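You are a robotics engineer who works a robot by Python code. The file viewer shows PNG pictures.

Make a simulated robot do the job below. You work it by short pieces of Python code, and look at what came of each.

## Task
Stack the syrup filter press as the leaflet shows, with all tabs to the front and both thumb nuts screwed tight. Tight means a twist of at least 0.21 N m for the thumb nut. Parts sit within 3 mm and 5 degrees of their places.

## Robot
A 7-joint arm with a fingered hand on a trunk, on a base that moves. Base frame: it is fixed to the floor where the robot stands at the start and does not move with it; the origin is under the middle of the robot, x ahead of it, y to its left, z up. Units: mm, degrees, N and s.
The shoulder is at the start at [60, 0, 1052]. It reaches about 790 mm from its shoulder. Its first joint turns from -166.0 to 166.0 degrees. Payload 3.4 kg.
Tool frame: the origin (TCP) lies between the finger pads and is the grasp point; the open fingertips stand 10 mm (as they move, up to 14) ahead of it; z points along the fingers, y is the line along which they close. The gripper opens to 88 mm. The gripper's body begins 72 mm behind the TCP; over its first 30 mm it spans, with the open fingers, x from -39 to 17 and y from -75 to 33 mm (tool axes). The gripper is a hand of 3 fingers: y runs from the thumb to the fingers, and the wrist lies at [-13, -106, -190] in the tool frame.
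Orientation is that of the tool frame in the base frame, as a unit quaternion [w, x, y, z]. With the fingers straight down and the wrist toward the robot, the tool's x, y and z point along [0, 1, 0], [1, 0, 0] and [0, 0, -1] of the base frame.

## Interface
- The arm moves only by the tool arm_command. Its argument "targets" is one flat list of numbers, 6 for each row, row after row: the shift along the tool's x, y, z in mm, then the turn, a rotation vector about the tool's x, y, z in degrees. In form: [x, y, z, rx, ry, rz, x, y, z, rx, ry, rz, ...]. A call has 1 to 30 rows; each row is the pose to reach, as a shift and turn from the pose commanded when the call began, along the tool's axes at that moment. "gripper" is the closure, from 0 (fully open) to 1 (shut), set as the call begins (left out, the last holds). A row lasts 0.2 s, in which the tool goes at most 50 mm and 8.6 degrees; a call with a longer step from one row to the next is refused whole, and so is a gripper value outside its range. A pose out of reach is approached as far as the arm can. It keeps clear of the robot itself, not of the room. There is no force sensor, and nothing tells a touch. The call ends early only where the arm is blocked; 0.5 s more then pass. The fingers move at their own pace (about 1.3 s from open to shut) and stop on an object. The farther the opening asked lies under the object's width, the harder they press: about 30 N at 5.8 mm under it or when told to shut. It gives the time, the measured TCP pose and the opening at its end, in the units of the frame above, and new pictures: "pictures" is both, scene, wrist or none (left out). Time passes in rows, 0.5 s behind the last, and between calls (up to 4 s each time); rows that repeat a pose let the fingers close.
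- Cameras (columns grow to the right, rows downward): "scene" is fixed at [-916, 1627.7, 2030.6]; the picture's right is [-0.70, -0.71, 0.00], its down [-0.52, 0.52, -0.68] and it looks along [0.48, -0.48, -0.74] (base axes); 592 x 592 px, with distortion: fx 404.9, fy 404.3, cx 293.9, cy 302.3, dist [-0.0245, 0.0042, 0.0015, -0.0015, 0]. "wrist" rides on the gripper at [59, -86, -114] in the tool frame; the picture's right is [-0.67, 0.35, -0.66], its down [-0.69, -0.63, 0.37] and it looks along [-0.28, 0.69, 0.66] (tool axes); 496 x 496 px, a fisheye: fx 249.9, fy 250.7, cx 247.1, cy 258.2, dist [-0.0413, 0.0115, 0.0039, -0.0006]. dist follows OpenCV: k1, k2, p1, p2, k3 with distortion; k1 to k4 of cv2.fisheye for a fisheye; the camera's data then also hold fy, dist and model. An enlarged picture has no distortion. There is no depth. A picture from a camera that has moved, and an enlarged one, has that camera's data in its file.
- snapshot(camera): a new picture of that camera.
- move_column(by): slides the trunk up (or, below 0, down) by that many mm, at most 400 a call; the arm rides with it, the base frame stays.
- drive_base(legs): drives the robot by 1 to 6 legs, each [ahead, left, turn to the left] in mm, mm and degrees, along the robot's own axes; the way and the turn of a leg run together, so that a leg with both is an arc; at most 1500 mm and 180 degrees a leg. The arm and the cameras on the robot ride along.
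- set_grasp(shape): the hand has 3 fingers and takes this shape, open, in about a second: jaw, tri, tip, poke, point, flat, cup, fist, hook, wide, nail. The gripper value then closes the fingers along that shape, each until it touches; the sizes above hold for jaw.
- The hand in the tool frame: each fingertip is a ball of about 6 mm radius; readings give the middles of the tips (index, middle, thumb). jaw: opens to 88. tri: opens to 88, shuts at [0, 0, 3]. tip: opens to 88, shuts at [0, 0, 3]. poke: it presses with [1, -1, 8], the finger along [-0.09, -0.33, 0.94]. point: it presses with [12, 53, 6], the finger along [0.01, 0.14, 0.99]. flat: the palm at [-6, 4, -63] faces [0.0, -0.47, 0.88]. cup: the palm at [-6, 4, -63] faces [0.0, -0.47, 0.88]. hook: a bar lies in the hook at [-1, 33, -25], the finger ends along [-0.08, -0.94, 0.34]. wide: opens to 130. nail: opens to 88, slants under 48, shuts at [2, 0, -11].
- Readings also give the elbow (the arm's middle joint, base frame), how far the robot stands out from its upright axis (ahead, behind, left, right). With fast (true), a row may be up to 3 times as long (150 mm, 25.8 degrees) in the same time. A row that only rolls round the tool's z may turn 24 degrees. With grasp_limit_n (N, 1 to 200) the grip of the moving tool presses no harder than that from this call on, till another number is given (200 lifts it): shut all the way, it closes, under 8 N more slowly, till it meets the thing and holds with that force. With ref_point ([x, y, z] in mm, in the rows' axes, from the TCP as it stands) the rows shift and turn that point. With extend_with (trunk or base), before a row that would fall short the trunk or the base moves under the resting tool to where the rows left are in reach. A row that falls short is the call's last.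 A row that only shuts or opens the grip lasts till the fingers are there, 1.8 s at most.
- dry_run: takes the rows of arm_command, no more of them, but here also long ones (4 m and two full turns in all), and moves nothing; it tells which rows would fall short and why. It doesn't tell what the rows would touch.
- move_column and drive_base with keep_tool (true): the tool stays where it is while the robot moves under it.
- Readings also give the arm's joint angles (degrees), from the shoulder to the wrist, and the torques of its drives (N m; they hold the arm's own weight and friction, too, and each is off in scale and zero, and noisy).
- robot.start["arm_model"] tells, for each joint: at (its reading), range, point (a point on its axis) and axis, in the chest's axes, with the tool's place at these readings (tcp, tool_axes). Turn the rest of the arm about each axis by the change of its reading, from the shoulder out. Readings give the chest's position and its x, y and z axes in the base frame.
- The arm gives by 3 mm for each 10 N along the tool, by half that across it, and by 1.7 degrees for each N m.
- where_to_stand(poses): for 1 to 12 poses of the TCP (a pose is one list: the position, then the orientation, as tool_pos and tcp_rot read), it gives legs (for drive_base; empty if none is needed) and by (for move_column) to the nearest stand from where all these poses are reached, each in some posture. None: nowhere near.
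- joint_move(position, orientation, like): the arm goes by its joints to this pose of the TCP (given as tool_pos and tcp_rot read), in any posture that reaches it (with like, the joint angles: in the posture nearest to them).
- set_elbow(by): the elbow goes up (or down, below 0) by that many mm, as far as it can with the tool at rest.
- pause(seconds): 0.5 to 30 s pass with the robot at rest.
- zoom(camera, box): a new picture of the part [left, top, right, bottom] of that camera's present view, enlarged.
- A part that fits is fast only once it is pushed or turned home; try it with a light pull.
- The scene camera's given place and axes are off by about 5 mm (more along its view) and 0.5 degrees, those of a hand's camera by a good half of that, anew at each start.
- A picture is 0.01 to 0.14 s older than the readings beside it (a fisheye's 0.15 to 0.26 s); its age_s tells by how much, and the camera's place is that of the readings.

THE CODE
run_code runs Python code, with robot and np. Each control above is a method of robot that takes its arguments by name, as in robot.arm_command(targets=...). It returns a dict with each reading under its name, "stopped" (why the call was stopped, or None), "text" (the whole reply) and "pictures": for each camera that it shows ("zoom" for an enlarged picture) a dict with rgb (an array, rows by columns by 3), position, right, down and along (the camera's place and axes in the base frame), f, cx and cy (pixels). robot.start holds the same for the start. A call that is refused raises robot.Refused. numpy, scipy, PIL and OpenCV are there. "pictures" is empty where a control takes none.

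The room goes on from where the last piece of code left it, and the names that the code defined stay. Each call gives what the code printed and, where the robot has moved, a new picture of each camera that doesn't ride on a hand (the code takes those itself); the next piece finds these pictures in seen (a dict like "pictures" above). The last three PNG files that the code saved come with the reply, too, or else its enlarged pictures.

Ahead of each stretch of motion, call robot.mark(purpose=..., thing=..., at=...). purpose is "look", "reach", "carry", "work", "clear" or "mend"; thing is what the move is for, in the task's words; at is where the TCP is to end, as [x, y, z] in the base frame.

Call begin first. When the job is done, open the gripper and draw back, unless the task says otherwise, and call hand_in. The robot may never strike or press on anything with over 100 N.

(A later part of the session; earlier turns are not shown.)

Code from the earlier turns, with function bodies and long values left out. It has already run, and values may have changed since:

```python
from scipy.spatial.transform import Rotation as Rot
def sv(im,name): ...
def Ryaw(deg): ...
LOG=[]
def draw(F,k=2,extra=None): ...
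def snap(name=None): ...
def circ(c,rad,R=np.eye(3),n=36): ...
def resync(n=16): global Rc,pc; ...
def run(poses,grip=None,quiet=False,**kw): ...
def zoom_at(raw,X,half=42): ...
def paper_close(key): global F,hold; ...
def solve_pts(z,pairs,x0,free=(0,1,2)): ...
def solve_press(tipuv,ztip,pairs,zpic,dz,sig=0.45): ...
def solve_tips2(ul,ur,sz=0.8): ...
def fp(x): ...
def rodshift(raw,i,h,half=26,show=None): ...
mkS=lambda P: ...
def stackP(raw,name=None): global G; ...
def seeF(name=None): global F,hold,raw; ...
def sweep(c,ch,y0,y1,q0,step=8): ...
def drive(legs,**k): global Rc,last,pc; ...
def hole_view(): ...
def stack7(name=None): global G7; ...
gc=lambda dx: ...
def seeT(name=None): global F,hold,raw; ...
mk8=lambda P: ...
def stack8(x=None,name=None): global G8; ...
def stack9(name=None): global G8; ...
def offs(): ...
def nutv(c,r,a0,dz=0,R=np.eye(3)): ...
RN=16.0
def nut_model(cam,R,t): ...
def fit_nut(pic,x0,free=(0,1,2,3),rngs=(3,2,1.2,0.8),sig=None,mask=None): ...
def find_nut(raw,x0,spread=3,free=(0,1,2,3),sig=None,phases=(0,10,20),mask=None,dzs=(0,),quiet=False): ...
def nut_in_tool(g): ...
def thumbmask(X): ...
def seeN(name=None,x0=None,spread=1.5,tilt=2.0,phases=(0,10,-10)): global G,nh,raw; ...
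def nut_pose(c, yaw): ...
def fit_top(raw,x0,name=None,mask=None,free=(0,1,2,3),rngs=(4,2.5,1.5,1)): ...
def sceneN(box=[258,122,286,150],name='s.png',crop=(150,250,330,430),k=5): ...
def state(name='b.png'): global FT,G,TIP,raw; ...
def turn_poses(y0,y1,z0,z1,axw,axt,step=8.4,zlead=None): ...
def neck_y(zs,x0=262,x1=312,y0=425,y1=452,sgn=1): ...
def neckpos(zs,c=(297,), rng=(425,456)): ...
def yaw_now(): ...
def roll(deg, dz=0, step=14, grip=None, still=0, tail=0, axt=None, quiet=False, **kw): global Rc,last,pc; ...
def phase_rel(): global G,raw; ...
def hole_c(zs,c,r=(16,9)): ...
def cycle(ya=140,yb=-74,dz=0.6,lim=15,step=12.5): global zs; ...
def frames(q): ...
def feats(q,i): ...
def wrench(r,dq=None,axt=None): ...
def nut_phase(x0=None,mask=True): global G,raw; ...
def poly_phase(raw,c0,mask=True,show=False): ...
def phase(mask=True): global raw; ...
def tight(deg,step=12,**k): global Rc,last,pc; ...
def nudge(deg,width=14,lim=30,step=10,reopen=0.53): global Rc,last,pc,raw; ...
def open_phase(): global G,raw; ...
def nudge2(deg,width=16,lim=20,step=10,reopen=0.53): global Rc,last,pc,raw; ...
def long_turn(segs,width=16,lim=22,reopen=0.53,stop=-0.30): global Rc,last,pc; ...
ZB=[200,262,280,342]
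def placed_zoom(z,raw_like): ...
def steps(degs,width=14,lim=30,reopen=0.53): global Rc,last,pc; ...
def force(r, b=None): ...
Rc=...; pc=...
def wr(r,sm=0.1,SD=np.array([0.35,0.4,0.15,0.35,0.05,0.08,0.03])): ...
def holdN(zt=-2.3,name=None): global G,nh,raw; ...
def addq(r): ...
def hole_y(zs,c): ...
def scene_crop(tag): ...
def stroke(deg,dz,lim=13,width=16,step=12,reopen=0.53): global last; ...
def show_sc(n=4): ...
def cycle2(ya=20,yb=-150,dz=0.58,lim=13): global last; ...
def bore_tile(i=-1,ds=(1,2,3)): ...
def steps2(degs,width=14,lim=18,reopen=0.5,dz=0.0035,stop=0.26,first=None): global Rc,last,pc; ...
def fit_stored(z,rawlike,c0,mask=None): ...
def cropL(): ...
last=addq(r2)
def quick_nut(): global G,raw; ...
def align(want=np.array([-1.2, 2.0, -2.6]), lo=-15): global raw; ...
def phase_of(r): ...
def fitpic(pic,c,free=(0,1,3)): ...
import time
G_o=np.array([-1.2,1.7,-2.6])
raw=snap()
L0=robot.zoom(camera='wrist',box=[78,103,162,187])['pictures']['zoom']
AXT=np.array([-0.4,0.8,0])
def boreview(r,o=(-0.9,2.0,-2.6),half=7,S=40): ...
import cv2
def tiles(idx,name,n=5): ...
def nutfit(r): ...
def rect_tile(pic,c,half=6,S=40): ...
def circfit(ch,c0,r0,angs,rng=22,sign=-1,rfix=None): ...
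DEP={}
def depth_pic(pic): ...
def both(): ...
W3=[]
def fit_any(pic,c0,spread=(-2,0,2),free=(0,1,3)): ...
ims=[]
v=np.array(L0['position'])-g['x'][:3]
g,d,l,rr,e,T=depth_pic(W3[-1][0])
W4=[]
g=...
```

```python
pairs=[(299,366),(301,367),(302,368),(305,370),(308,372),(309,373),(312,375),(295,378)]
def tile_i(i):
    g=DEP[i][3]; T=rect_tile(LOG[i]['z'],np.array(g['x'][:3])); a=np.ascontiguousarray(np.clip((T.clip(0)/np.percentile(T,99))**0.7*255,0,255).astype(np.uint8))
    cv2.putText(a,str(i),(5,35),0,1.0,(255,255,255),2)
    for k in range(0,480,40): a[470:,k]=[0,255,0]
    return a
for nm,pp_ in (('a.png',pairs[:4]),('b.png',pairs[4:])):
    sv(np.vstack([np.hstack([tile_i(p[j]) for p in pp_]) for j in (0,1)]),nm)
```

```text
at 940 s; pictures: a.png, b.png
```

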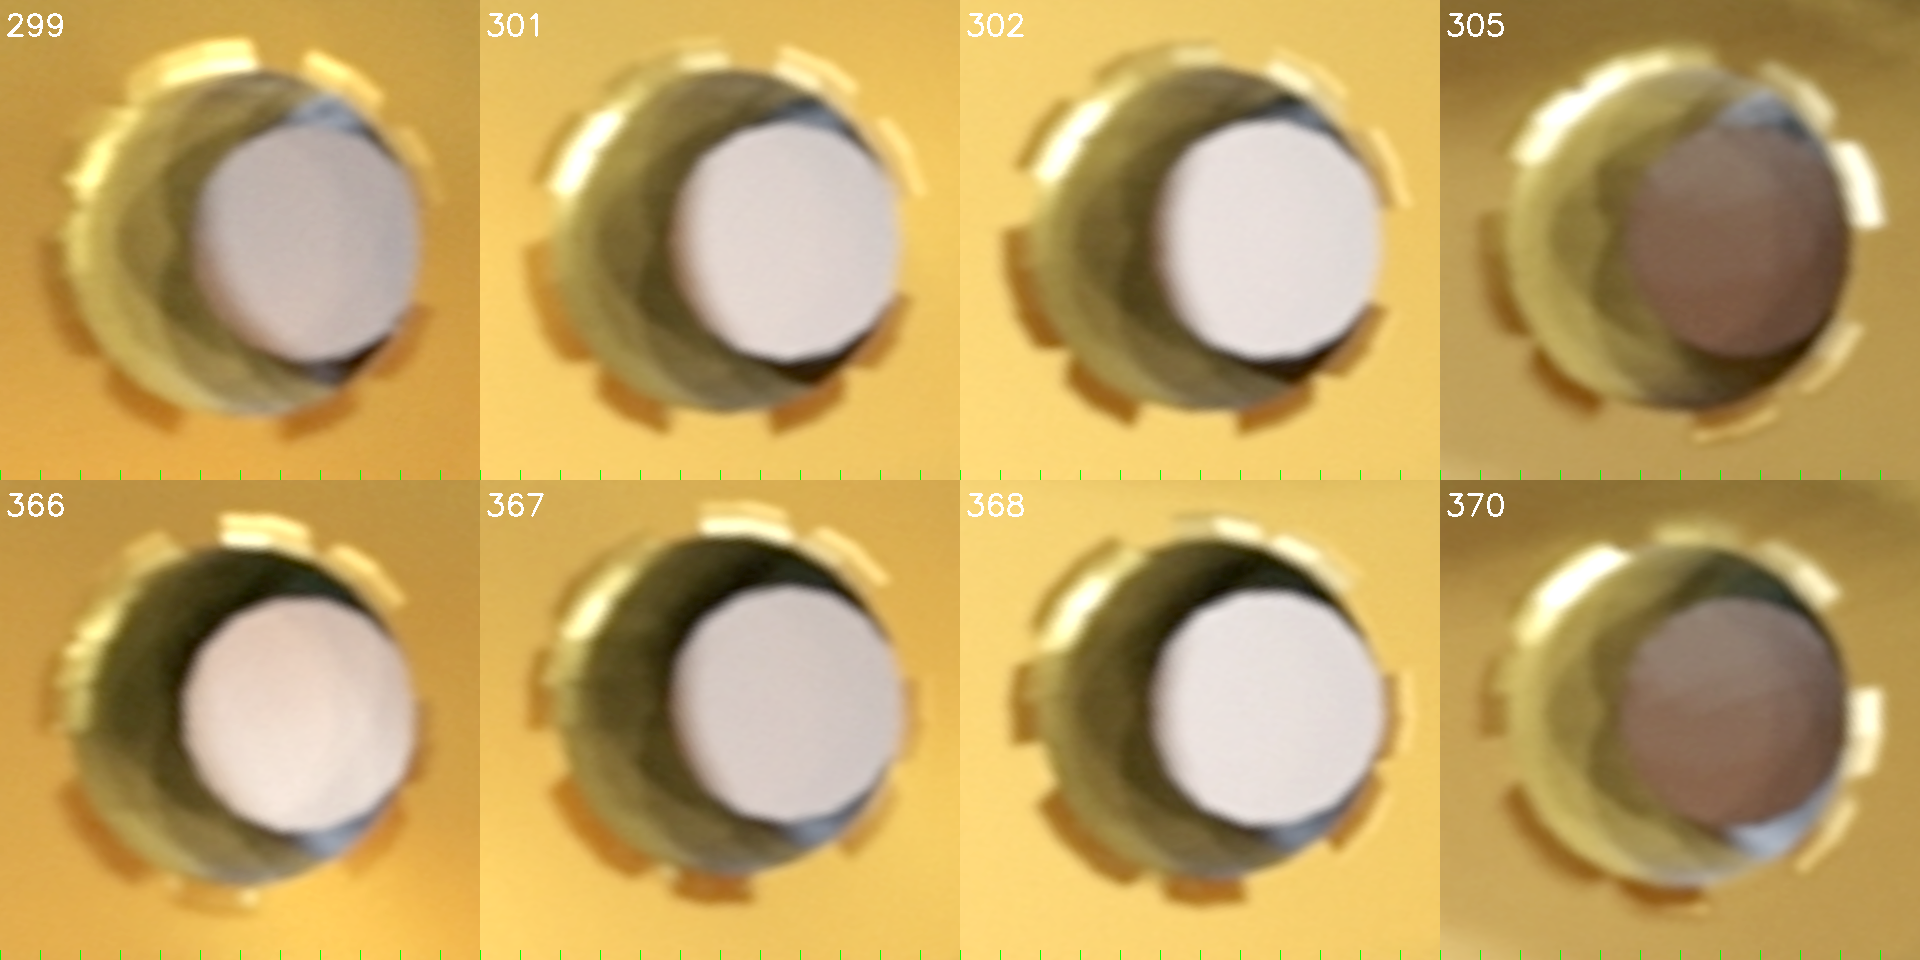

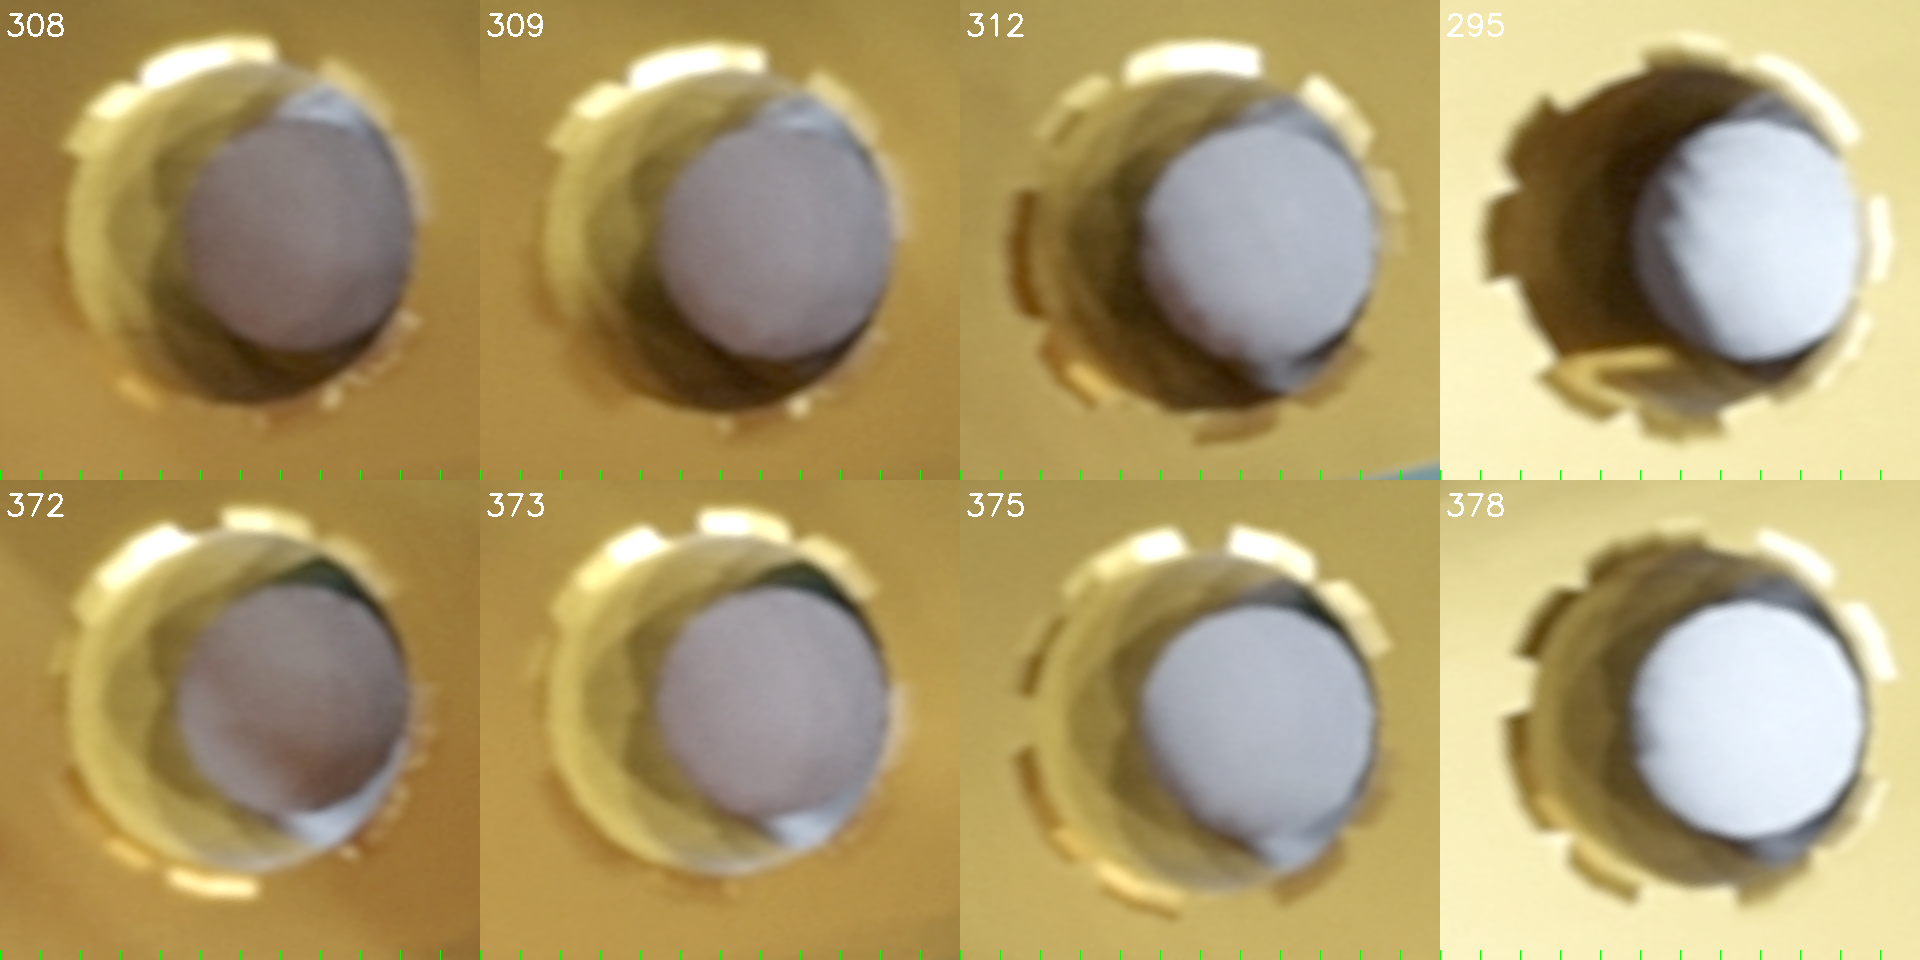

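```python
def locate(c0=None):
    global raw
    raw=snap(); c0=pc+Rc@np.array([G_o[0],G_o[1],-2.6]) if c0 is None else c0
    pic=zoom_at(raw,circ(c0+[0,0,-5],RN+6),half=16); g=fit_any(pic,c0,(-1.5,1.5)); o=nut_in_tool(g)[0]
    print('  yaw %.1f phase %.1f rel %.1f'%(yaw_now(),g['x'][3]%30,(g['x'][3]-yaw_now())%30),o.round(1),g['n']); return g,o
def centre(g,o,lo,rel0=0,want=np.array([-1.2,2.0,-2.6])):
    rel=(g['x'][3]-yaw_now()-rel0)%30; dy=(rel-lo)%30+lo; y=yaw_now()
    a=pc+Rc@(AXT+np.r_[(o-want)[:2],0]); run(turn_poses(y,y+dy,pc[2],pc[2],a,AXT),quiet=True); print('  turned to %.1f'%yaw_now())
def stepsB(degs,lim=20,width=14,dz=0.0035):
    # grip and turn by signed steps, with a reading after each; keeps the grip
    global pc,Rc
    rs=[]
    for i,deg in enumerate(degs):
        n=int(np.ceil(abs(deg)/12)); s=np.r_[[0]*(i==0),np.arange(1,n+1)/n]; kw=dict(gripper=1-width/88,grasp_limit_n=lim) if i==0 else {}
        r=robot.arm_command(targets=[float(v) for u in s for v in (0,0,dz*deg*u,0,0,deg*u)],ref_point=[float(v) for v in AXT],**kw); LOG.append(r); rs.append(r); addq(r)
        a=pc+Rc@(AXT+[0,0,dz*deg]); Rc=Rc@Rot.from_euler('z',deg,degrees=True).as_matrix(); pc=a-Rc@AXT; r['cmd']=(pc.copy(),Rc.copy())
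        r['z']=robot.zoom(camera='wrist',box=ZB)['pictures']['zoom']; x=wr(r,0.03)[0]; T=np.array(r['fingertips'])
        print('t',r['clock'],'yaw %.0f'%yaw_now(),'w',r['grip_width'],r['fingertips'],'F',x[:3].round(1),'Mz %.2f'%x[5])
        if r['stopped'] or 'out of reach' in r['text'] or r['grip_width']<14.5 or abs(T[2,0])>7 or T[0,0]>12 or np.hypot(*x[:2])>11: print('guard',r['stopped']); break
    return rs
AXT=np.array([-0.5,0.3,0])
g,o=locate(np.array([647.1,90.1,981.6]))
robot.mark(purpose='mend',thing='right thumb nut',at=[float(v) for v in pc])
centre(g,o,lo=-2,rel0=27); G_o=np.array([-1.2,2.0,-2.6])
tot=18-yaw_now()
RS13=stepsB([-12,-12,-(tot-24)/2,-(tot-24)/2])
r=robot.arm_command(targets=[0.]*6,gripper=0.5); LOG.append(r); r['z']=robot.zoom(camera='wrist',box=ZB)['pictures']['zoom']
tiles(range(len(LOG)-len(RS13)-1,len(LOG)),'b.png')
```

```text
yaw -148.0 phase 27.4 rel 25.4 [ 0.5  3.2 -2.6] 35
  turned to -149.6
t 947.3 yaw -138 w 19.5 [[4.7, 14.4, 3.7], [-10.0, 15.2, 2.3], [3.0, -13.7, 1.6]] F [-4.1  2.7 -3.2] Mz -0.08
t 948.2 yaw -126 w 17.3 [[4.9, 12.7, 3.3], [-9.2, 13.9, 3.5], [6.4, -12.5, 0.8]] F [-2.8 -0.  -1.6] Mz -0.16
t 950.2 yaw -54 w 16.8 [[4.9, 12.7, 3.3], [-9.8, 15.3, 2.9], [2.0, -12.9, 2.5]] F [-8.7 -0.6 -2.1] Mz -0.04
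t 952.0 yaw 18 w 16.8 [[6.1, 12.7, 2.5], [-8.5, 15.5, 3.2], [-0.1, -13.1, 2.5]] F [-7.1 -2.7 -5.4] Mz -0.04
at 954 s; pictures: scene, b.png
```

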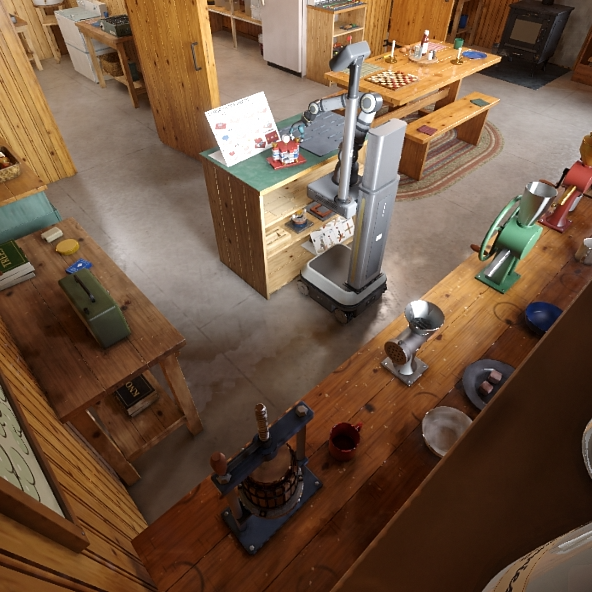

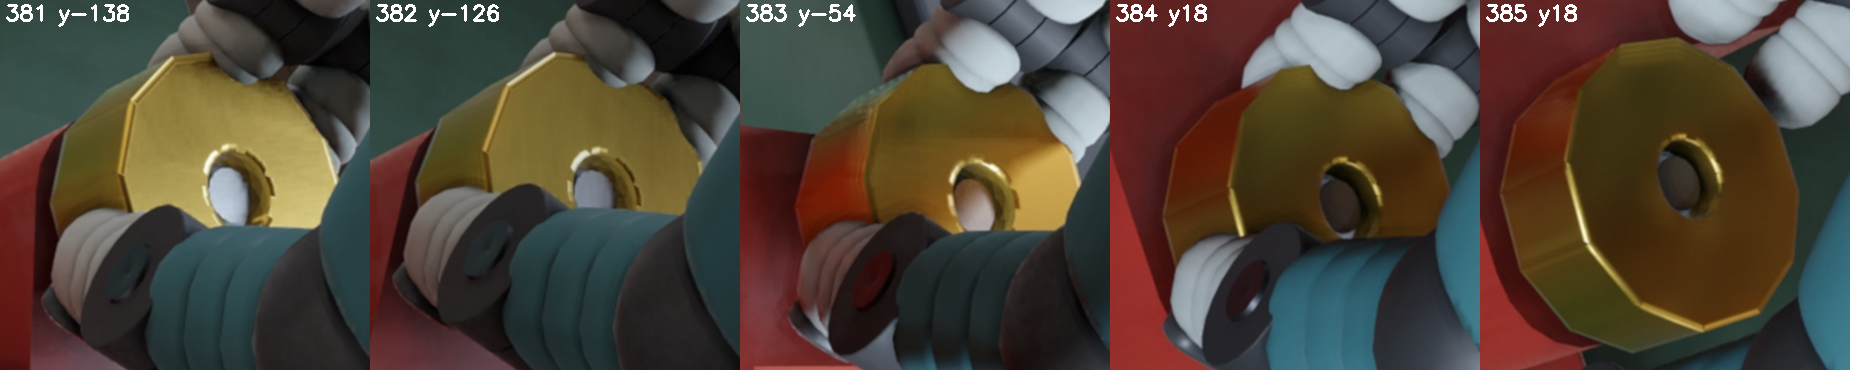

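```python
g,o=locate()
picR=zoom_at(raw,circ(np.array(g['x'][:3])+[0,0,-5],RN+4),half=16); gR=fit_any(picR,g['x'][:3],(0,),free=(0,1,2,3)); print(gR['x'],nut_in_tool(gR)[0])
picL=zoom_at(raw,circ(np.array([695,219,977.]),RN+7),half=16); gL=fit_any(picL,[696,219,982.5],(-4,-2,0,2,4)); v=np.array(picL['position'])-gL['x'][:3]
print('left',gL['x'][:4].round(1),gL['n'],'elev %.1f'%np.degrees(np.arctan2(v[2],np.hypot(*v[:2]))))
def tl(pic,g):
    T=rect_tile(pic,np.array(g['x'][:3])); a=np.ascontiguousarray(np.clip((T.clip(0)/np.percentile(T,99))**0.6*255,0,255).astype(np.uint8))
    for k in range(0,480,40): a[470:,k]=[0,255,0]
    return a
sv(np.hstack([tl(picR,gR),tl(picL,gL)]),'a.png'); sv(np.asarray(raw['rgb']),'b.png')
```

```text
yaw 18.0 phase 8.1 rel 20.1 [ 0.5  1.4 -2.6] 42
[652.    92.59 981.69   7.69   0.     0.  ] [ 0.26  1.8  -2.09]
left [693.8 220.1 982.5   6.1] 45 elev 32.7
at 954 s; pictures: a.png, b.png
```

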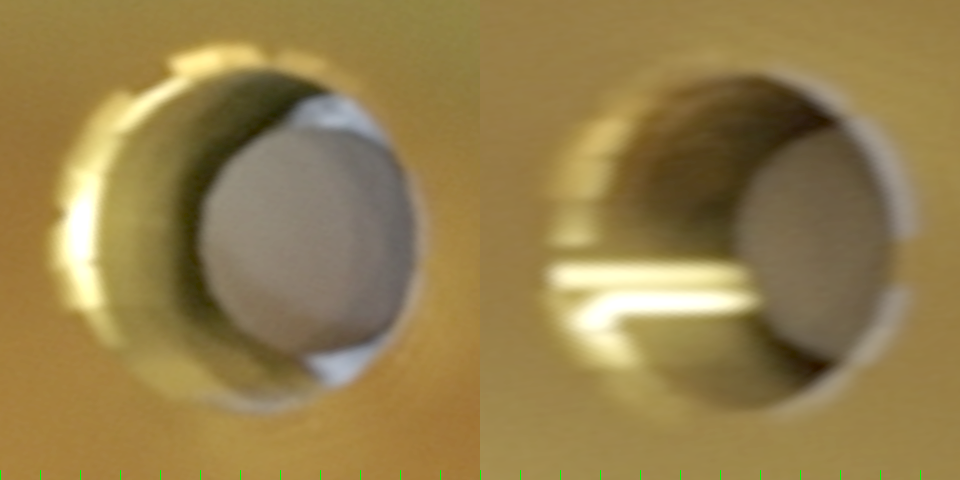

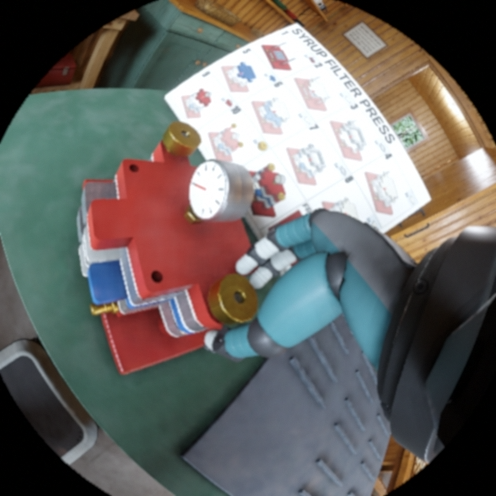

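```python
robot.mark(purpose='work',thing='right thumb nut',at=[float(v) for v in pc])
a=pc+Rc@(AXT+np.array([0.7,0,0])); run(turn_poses(yaw_now(),10,pc[2],979.5,a,AXT),quiet=True)
AXT=np.array([-0.2,0.3,0])
RS14=steps2([22,22,16,12,12,12,12,12,10,10,10,10],lim=21,stop=0.42)
for r in RS14:
    g=nutfit(r); print('%.0f'%(g['x'][3]%30),end=' ')
```

```text
t 956.2 yaw -12 w 20.6 [[6.3, 16.8, 2.1], [-9.6, 16.3, 3.3], [-0.3, -17.9, 1.9]] F [-1.1 -2.5 -2. ] Mz 0.08 (2.2)
t 957.1 yaw -34 w 20.4 [[6.3, 16.8, 2.1], [-9.6, 16.3, 3.3], [-0.3, -17.9, 1.9]] F [-1.6 -1.4 -2.3] Mz 0.10 (2.6)
t 958.1 yaw -50 w 20.4 [[6.3, 16.8, 2.1], [-9.6, 16.3, 3.3], [-0.3, -17.9, 1.9]] F [-0.7 -1.9 -0.8] Mz 0.09 (2.7)
t 959.0 yaw -62 w 20.8 [[6.3, 16.8, 2.1], [-8.7, 17.1, 3.5], [1.0, -17.9, 1.3]] F [-0.2 -1.8  0.3] Mz 0.08 (1.7)
t 959.8 yaw -74 w 20.8 [[7.3, 17.5, 3.4], [-8.7, 17.1, 3.5], [1.0, -17.9, 1.3]] F [-0.5 -2.3 -0.5] Mz 0.07 (2.2)
t 960.6 yaw -86 w 20.8 [[7.3, 17.5, 3.4], [-8.7, 17.1, 3.5], [-0.3, -17.8, 1.4]] F [-0.7 -1.6  0.2] Mz 0.10 (2.3)
t 961.4 yaw -98 w 20.8 [[6.9, 15.6, 3.5], [-8.7, 17.1, 3.5], [0.9, -18.9, 2.0]] F [-3.   0.3  0.8] Mz 0.13 (1.9)
t 962.2 yaw -110 w 19.7 [[5.7, 17.6, 4.2], [-8.7, 17.1, 3.5], [0.9, -18.9, 2.0]] F [-3.  -0.9 -0.8] Mz 0.15 (2.7)
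t 962.9 yaw -120 w 19.5 [[3.9, 16.6, 3.5], [-8.7, 17.1, 3.5], [2.1, -19.4, 2.8]] F [-3.3 -1.5 -1.8] Mz 0.11 (3.3)
t 963.6 yaw -130 w 19.5 [[5.1, 17.5, 4.3], [-9.2, 16.3, 3.9], [2.1, -19.4, 2.8]] F [-2.9 -1.  -1.7] Mz 0.05 (3.7)
t 964.3 yaw -140 w 19.8 [[5.7, 16.9, 4.4], [-8.7, 17.0, 3.5], [-0.3, -18.3, 2.7]] F [-3.7 -1.9 -2. ] Mz 0.11 (2.9)
t 965.0 yaw -150 w 19.8 [[6.1, 16.1, 3.4], [-8.7, 17.0, 3.5], [-1.0, -17.9, 2.4]] F [-4.1 -2.9 -2.3] Mz 0.11 (4.6)
t 966.6 yaw -150 w 44.3 [[4.6, 28.3, 2.9], [-9.2, 28.6, 3.1], [-0.7, -28.8, 2.0]] F [0.1 0.3 0.6] Mz -0.02 (0.9)
20 26 11 29 15 4 22 13 29 18 13 4 6
at 967 s; pictures: scene, b.png
```

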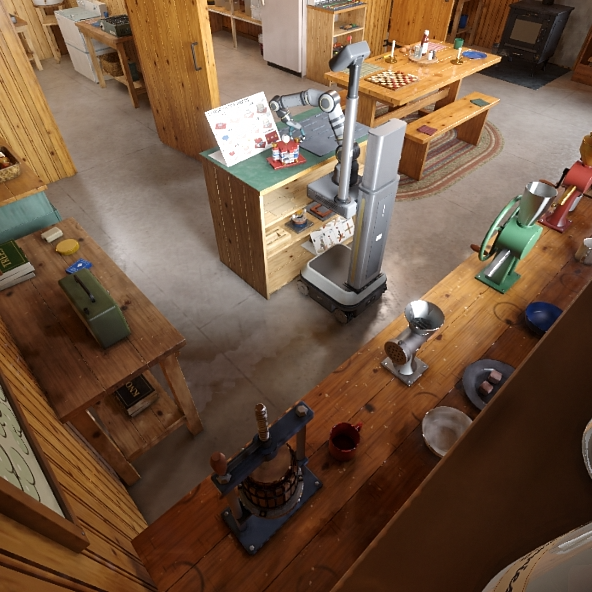

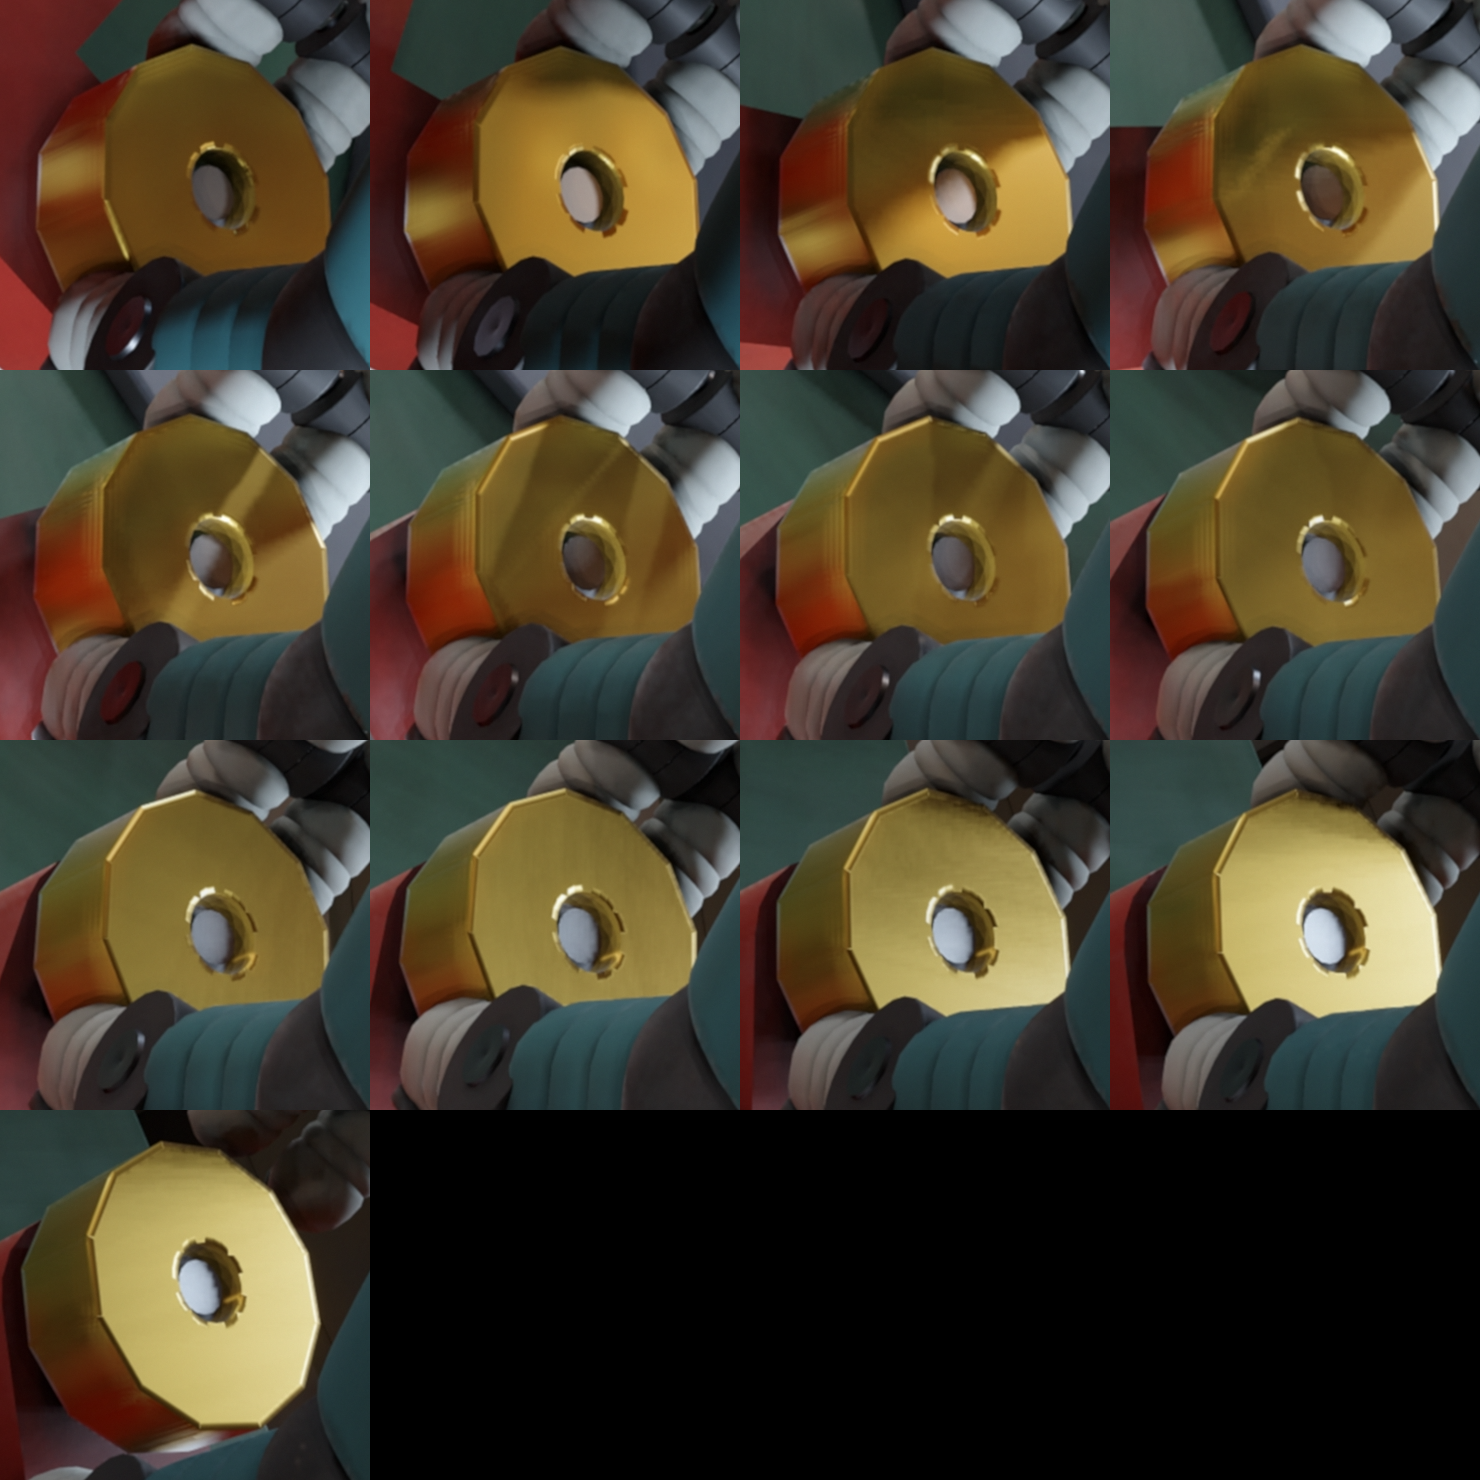

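```python
n0=len(LOG)-13; print(n0)
for i in range(n0,len(LOG)): DEP[i]=(None,None,None,nutfit(LOG[i]))
sv(np.vstack([np.hstack([tile_i(i) for i in (n0,n0+1,n0+3,n0+5)]),np.hstack([tile_i(i) for i in (n0+6,n0+8,n0+11,n0+12)])]),'a.png')
w=both(); gL2=fit_any(w[1],[692,220.4,982.5],(-2,0,2)); v=np.array(w[1]['position'])-gL2['x'][:3]
print('left',gL2['x'][:4].round(1),gL2['n'],'elev %.1f'%np.degrees(np.arctan2(v[2],np.hypot(*v[:2]))))
T=[tl(x[1],fit_any(x[1],[692.5,220.6,982.5],(-1,1))) for x in (W3[0],W4[0],W4[-1])]+[tl(w[1],gL2)]
sv(np.hstack(T),'b.png')
```

```text
387
left [692.7 218.8 982.5 -20. ] 35 elev 37.4
at 971 s; pictures: a.png, b.png
```

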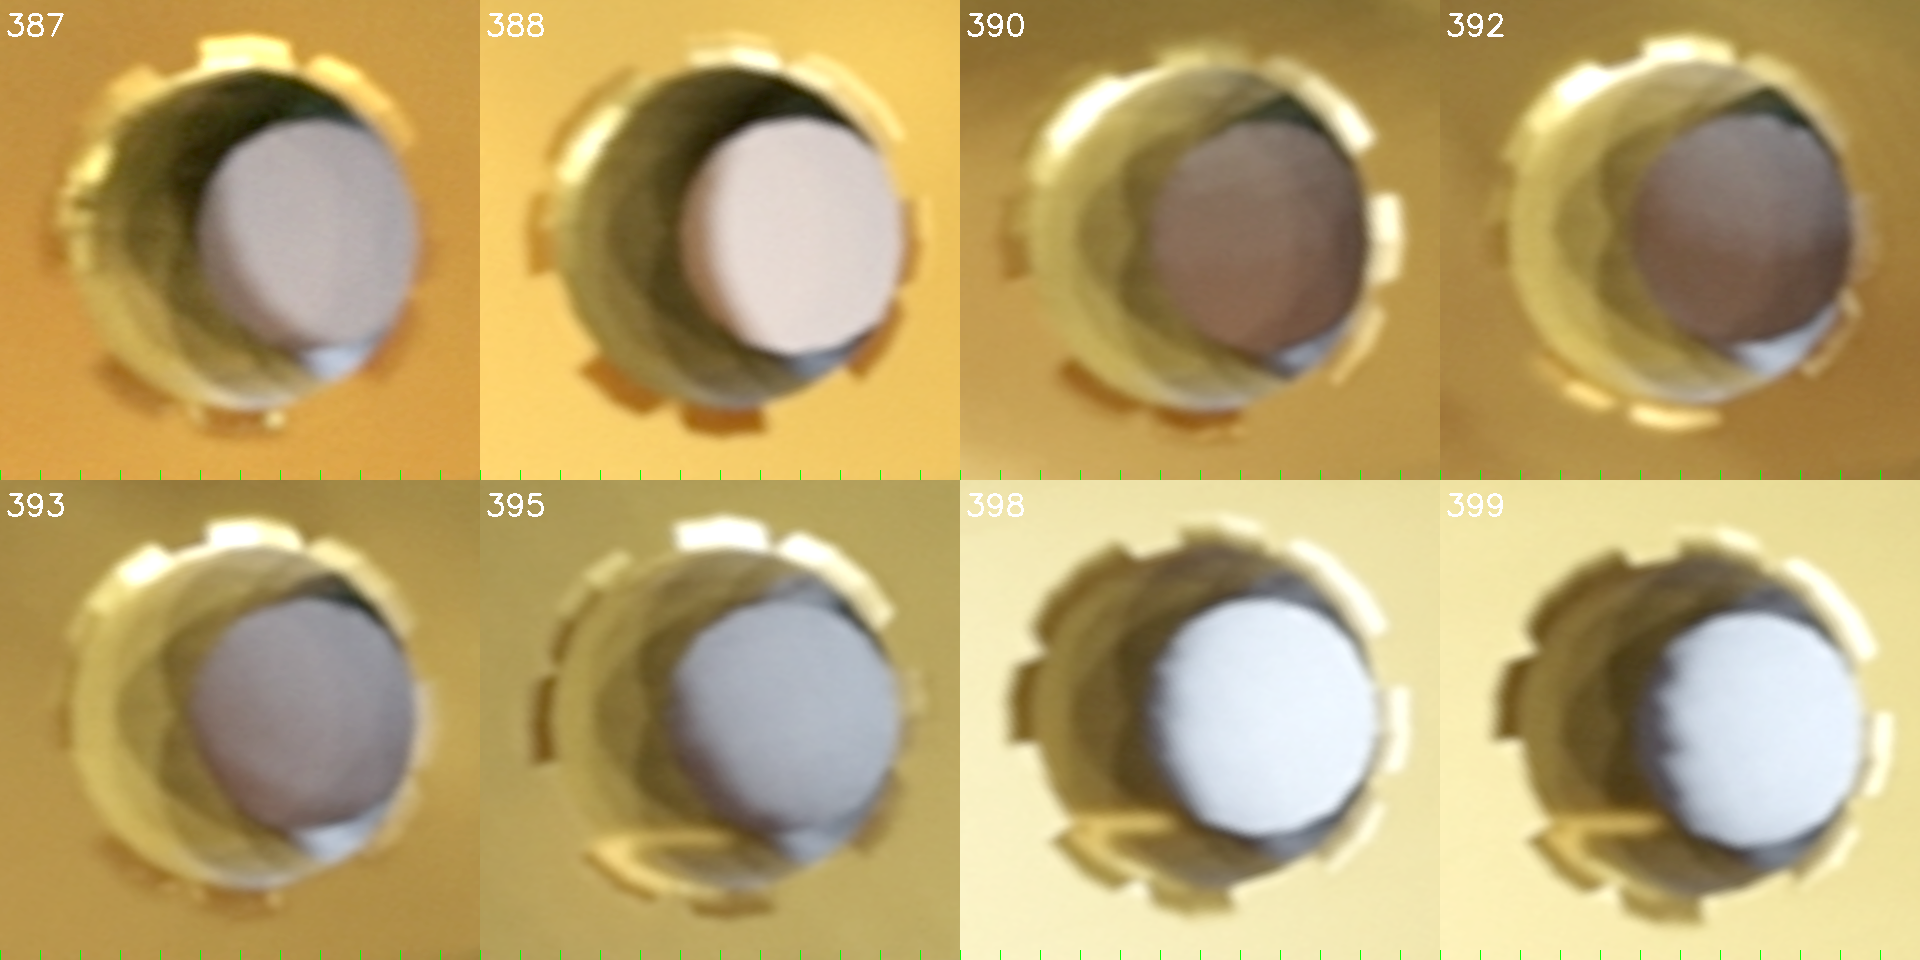

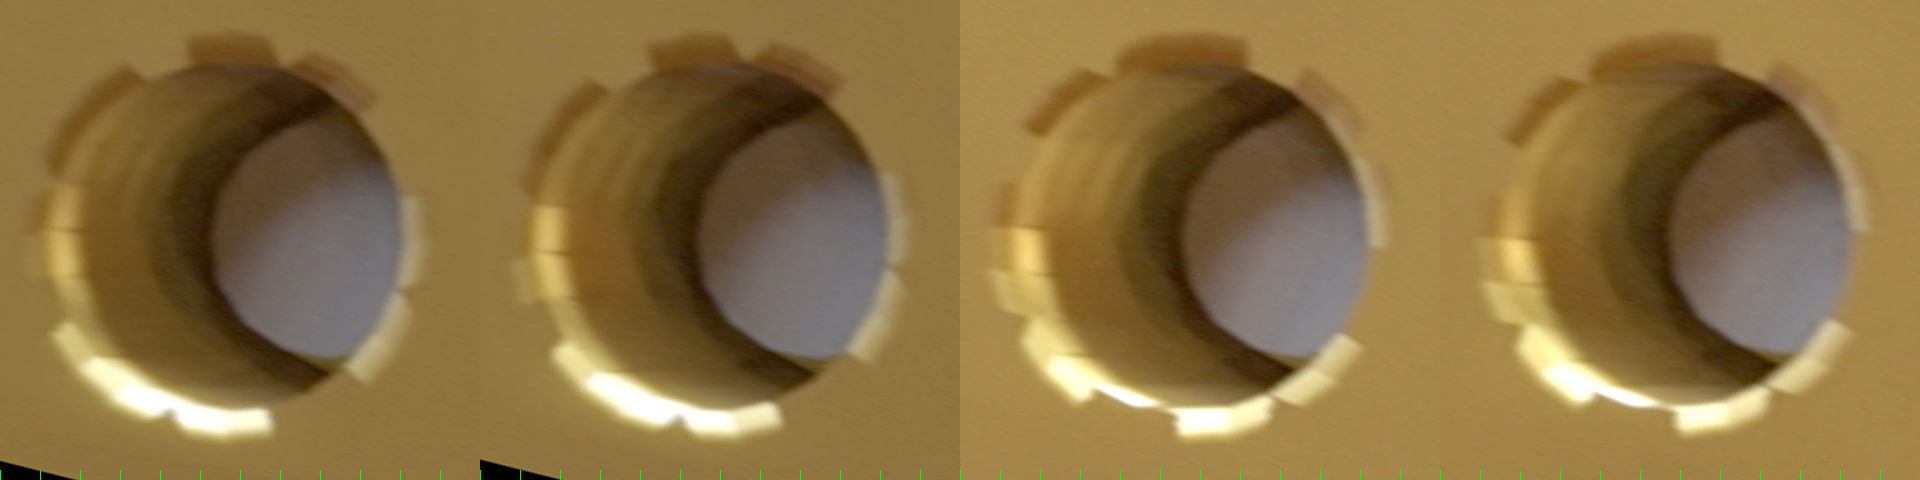

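```python
g,o=locate()
ph=g['x'][3]%30; y1=ph-27+(30 if ph-27<-20 else 0)
a=pc+Rc@AXT; run(turn_poses(yaw_now(),y1,pc[2],979.4,a,AXT,step=16),quiet=True)
g,o=locate(); sv(draw(g,1),'c.png')
```

```text
yaw -150.0 phase 22.1 rel 22.1 [ 0.7  2.  -2.6] 34
  yaw -4.9 phase 25.8 rel 0.7 [-1.6  2.6 -2.6] 38
at 982 s; pictures: scene, c.png
```

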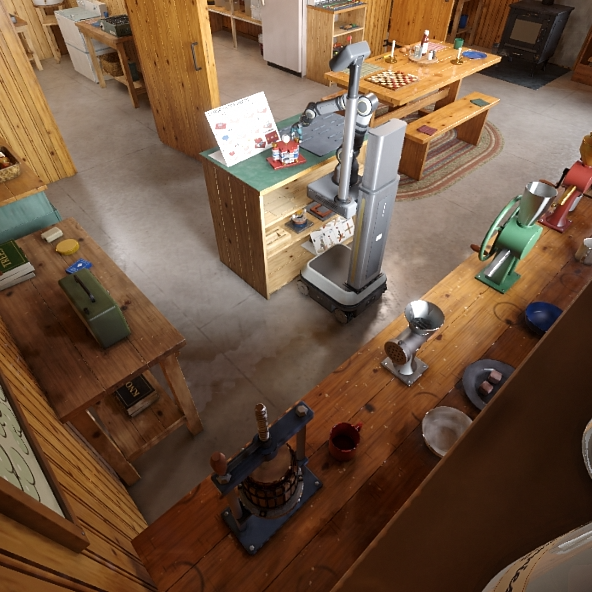

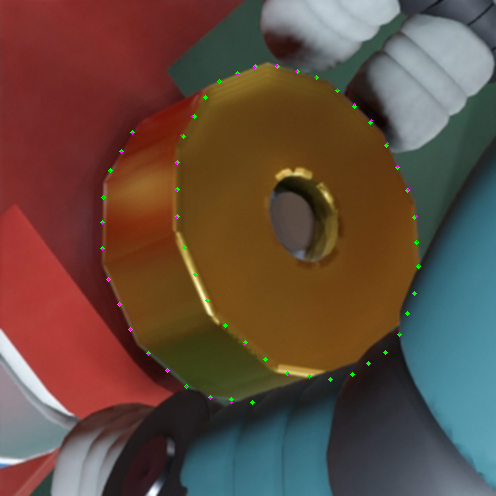

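```python
def steps3(degs,shift=(0,0),turn0=0,width=14,lim=21,reopen=0.5,dz=0.002,stop=0.42,after=0):
    global pc,Rc,last
    rs=[]; hit=None
    for i,deg in enumerate(degs):
        n=int(np.ceil(deg/11)); s=np.r_[[0]*(i==0),np.arange(1,n+1)/n]; kw=dict(gripper=1-width/88,grasp_limit_n=lim) if i==0 else {}
        sh=np.array(shift,float)*(i==0)
        r=robot.arm_command(targets=[float(v) for u in s for v in (sh[0],sh[1],dz*deg*u,0,0,deg*u)],ref_point=[float(v) for v in AXT],**kw); LOG.append(r); rs.append(r); addq(r)
        a=pc+Rc@(AXT+[sh[0],sh[1],dz*deg]); Rc=Rc@Rot.from_euler('z',deg,degrees=True).as_matrix(); pc=a-Rc@AXT; r['cmd']=(pc.copy(),Rc.copy())
        r['z']=robot.zoom(camera='wrist',box=ZB)['pictures']['zoom']; x=wr(r,0.03)[0]; T=np.array(r['fingertips'])
        if r['stopped'] or 'out of reach' in r['text'] or r['grip_width']<14.5 or abs(T[2,0])>7 or T[0,0]>12 or np.hypot(*x[:2])>11: print('guard'); break
        if x[5]+0.012*x[0]>stop: print('twist reached'); break
    r2=robot.arm_command(targets=[0.]*6,gripper=reopen); LOG.append(r2); last=r2; addq(r2); r2['cmd']=(pc.copy(),Rc.copy()); r2['z']=robot.zoom(camera='wrist',box=ZB)['pictures']['zoom']
    if rs[-1]['stopped'] or 'out of reach' in rs[-1]['text']: print('SHORT',rs[-1]['text']); resync()
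    for r in rs+[r2]:
        x,s_,e=wr(r,0.03); p,R=r['cmd']; g=nutfit(r)
        print('t',r['clock'],'yaw %.0f'%np.degrees(np.arctan2(R[1,1],R[0,1])),'w',r['grip_width'],'thumb x',r['fingertips'][2][0],'F',x[:3].round(1),'Mz %.2f corr %.2f'%(x[5],x[5]+0.012*x[0]),'ph %.0f'%(g['x'][3]%30) if g else '')
    tiles(range(len(LOG)-len(rs)-1,len(LOG)),'b.png')
    return rs+[r2]
robot.mark(purpose='work',thing='right thumb nut',at=[float(v) for v in pc])
RS15=steps3([22,11,11,11,11,11,11,11,11,9,9,9,8],shift=(-1.1,0.4),lim=22,stop=0.45)
```

```text
guard
t 983.5 yaw -27 w 25.1 thumb x -4.9 F [-0.4  1.9 -2.3] Mz 0.12 corr 0.12 ph 28
t 984.3 yaw -38 w 21.0 thumb x -4.4 F [ 1.2  0.5 -2.5] Mz 0.19 corr 0.20 ph 18
t 985.4 yaw -49 w 20.9 thumb x -1.0 F [ 3.8  1.6 -0.4] Mz 0.18 corr 0.23 ph 26
t 986.3 yaw -60 w 20.6 thumb x -1.0 F [ 6.4  2.  -1.9] Mz 0.24 corr 0.32 ph 17
t 987.1 yaw -71 w 20.9 thumb x -0.3 F [ 7.   1.  -0.2] Mz 0.26 corr 0.35 ph 7
t 988.1 yaw -82 w 21.7 thumb x 5.7 F [ 0.2  0.5 -0.8] Mz 0.26 corr 0.26 ph 4
t 988.9 yaw -93 w 21.7 thumb x 1.8 F [-3.   2.1  0.7] Mz 0.28 corr 0.24 ph 29
t 989.9 yaw -104 w 20.7 thumb x -2.1 F [-4.9  2.4  0.2] Mz 0.32 corr 0.26 ph 27
t 990.8 yaw -115 w 20.7 thumb x 0.0 F [-4.7  1.6  0.9] Mz 0.23 corr 0.17 ph 11
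t 991.8 yaw -124 w 9.7 thumb x 9.8 F [-11.6  -5.3  -0.9] Mz -0.15 corr -0.29 ph 21
t 993.8 yaw -124 w 43.9 thumb x 0.2 F [0.2 0.3 0.5] Mz -0.04 corr -0.04 ph 4
at 994 s; pictures: scene, b.png
```

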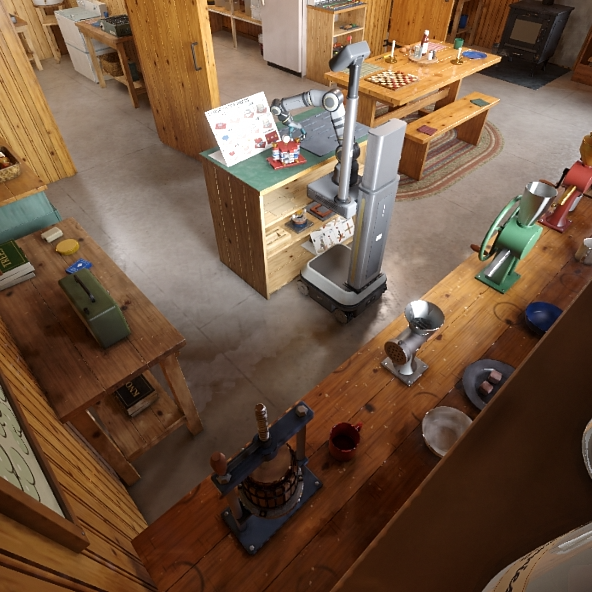

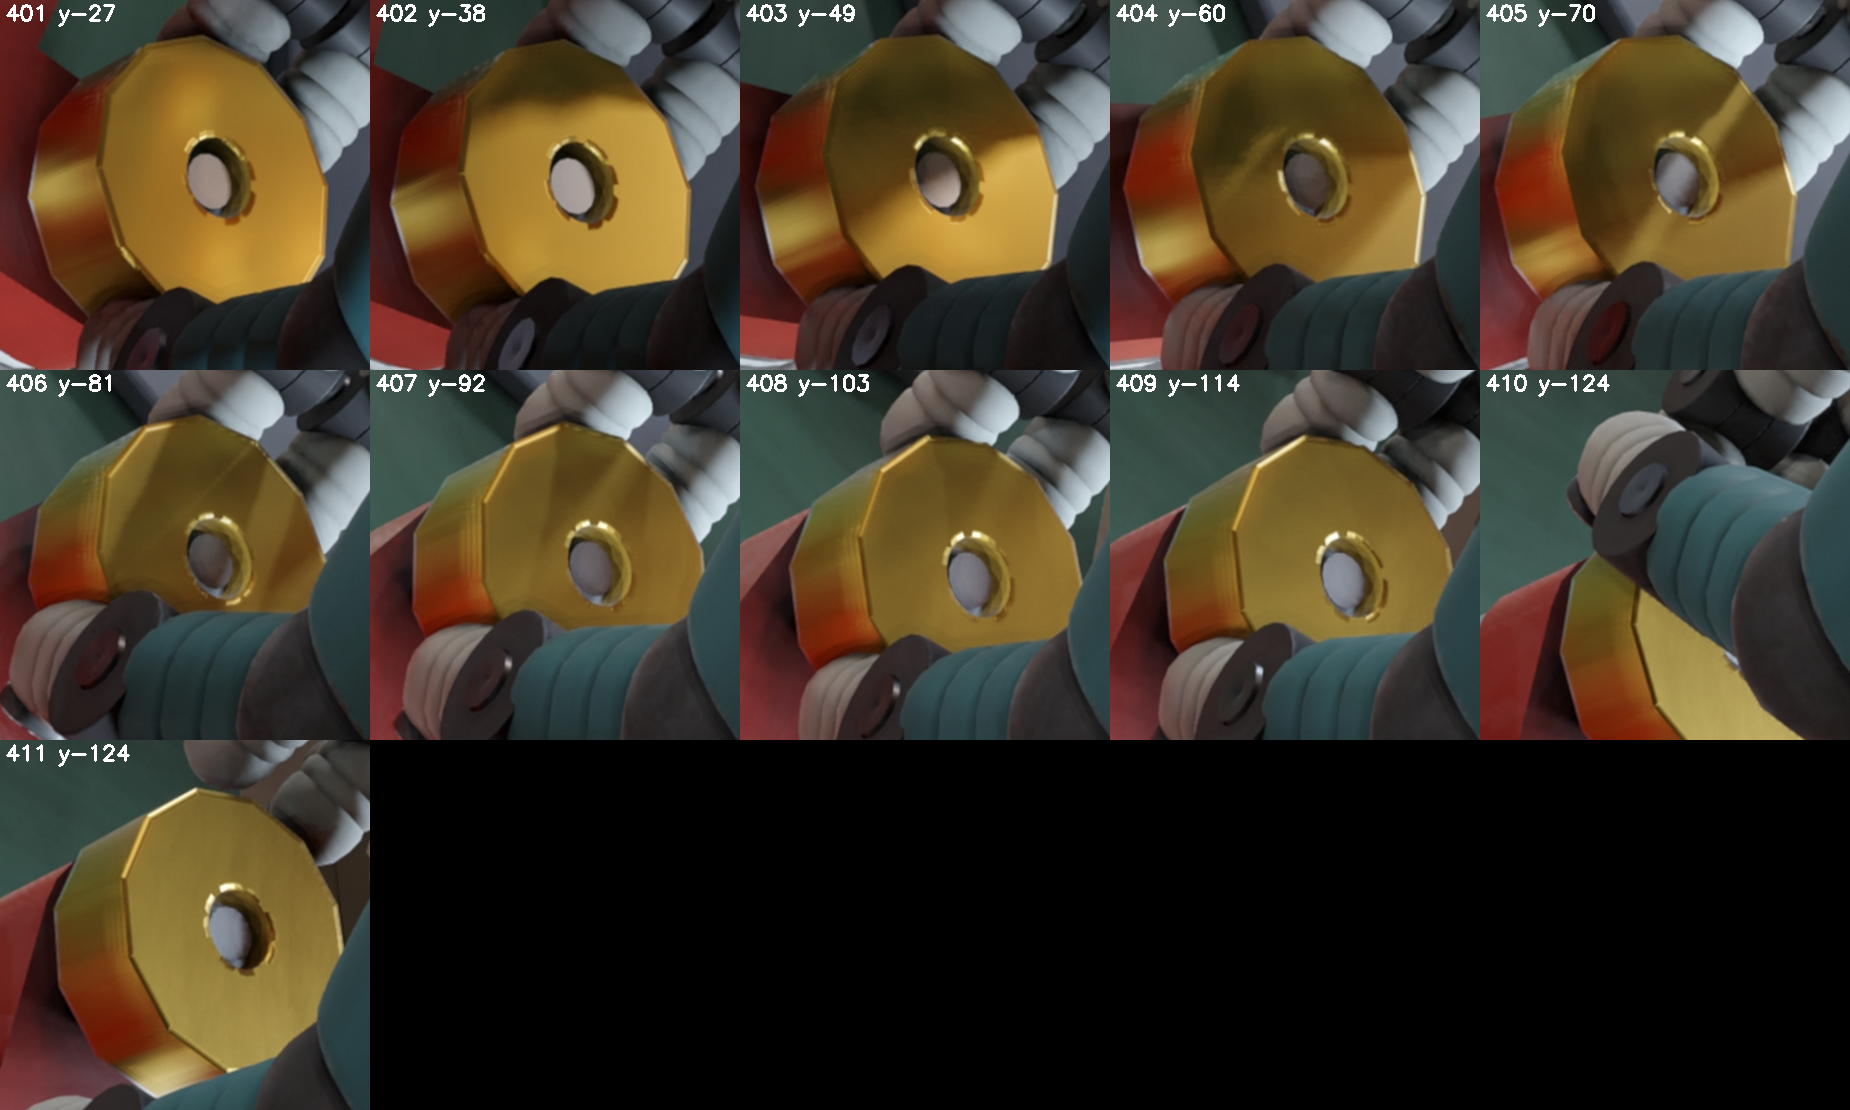

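```python
robot.mark(purpose='work',thing='right thumb nut',at=[float(v) for v in pc])
a=pc+Rc@AXT; y=yaw_now()
P=turn_poses(y,-22,pc[2],979.5,a,AXT,step=16)+[(np.r_[a[:2],979.5]-Ryaw(v)@AXT,Ryaw(v)) for v in (-24,-28)]
run(P,quiet=True)
g,o=locate(); sv(draw(g,1),'c.png'); print(g['x'])
picL=zoom_at(raw,circ(np.array([695,219,977.]),RN+7),half=16); gL=fit_any(picL,[695,219,982.5],(-4,-2,0,2,4)); print('left',gL['x'][:4].round(1),gL['n'])
sv(np.asarray(raw['rgb']),'a.png')
```

```text
yaw -28.0 phase 20.0 rel 18.0 [-1.  -0.7 -2.6] 28
[649.55  90.97 982.1   -9.96   0.     0.  ]
left [694.4 218.9 982.5  -3.9] 43
at 1000 s; pictures: scene, c.png, a.png
```

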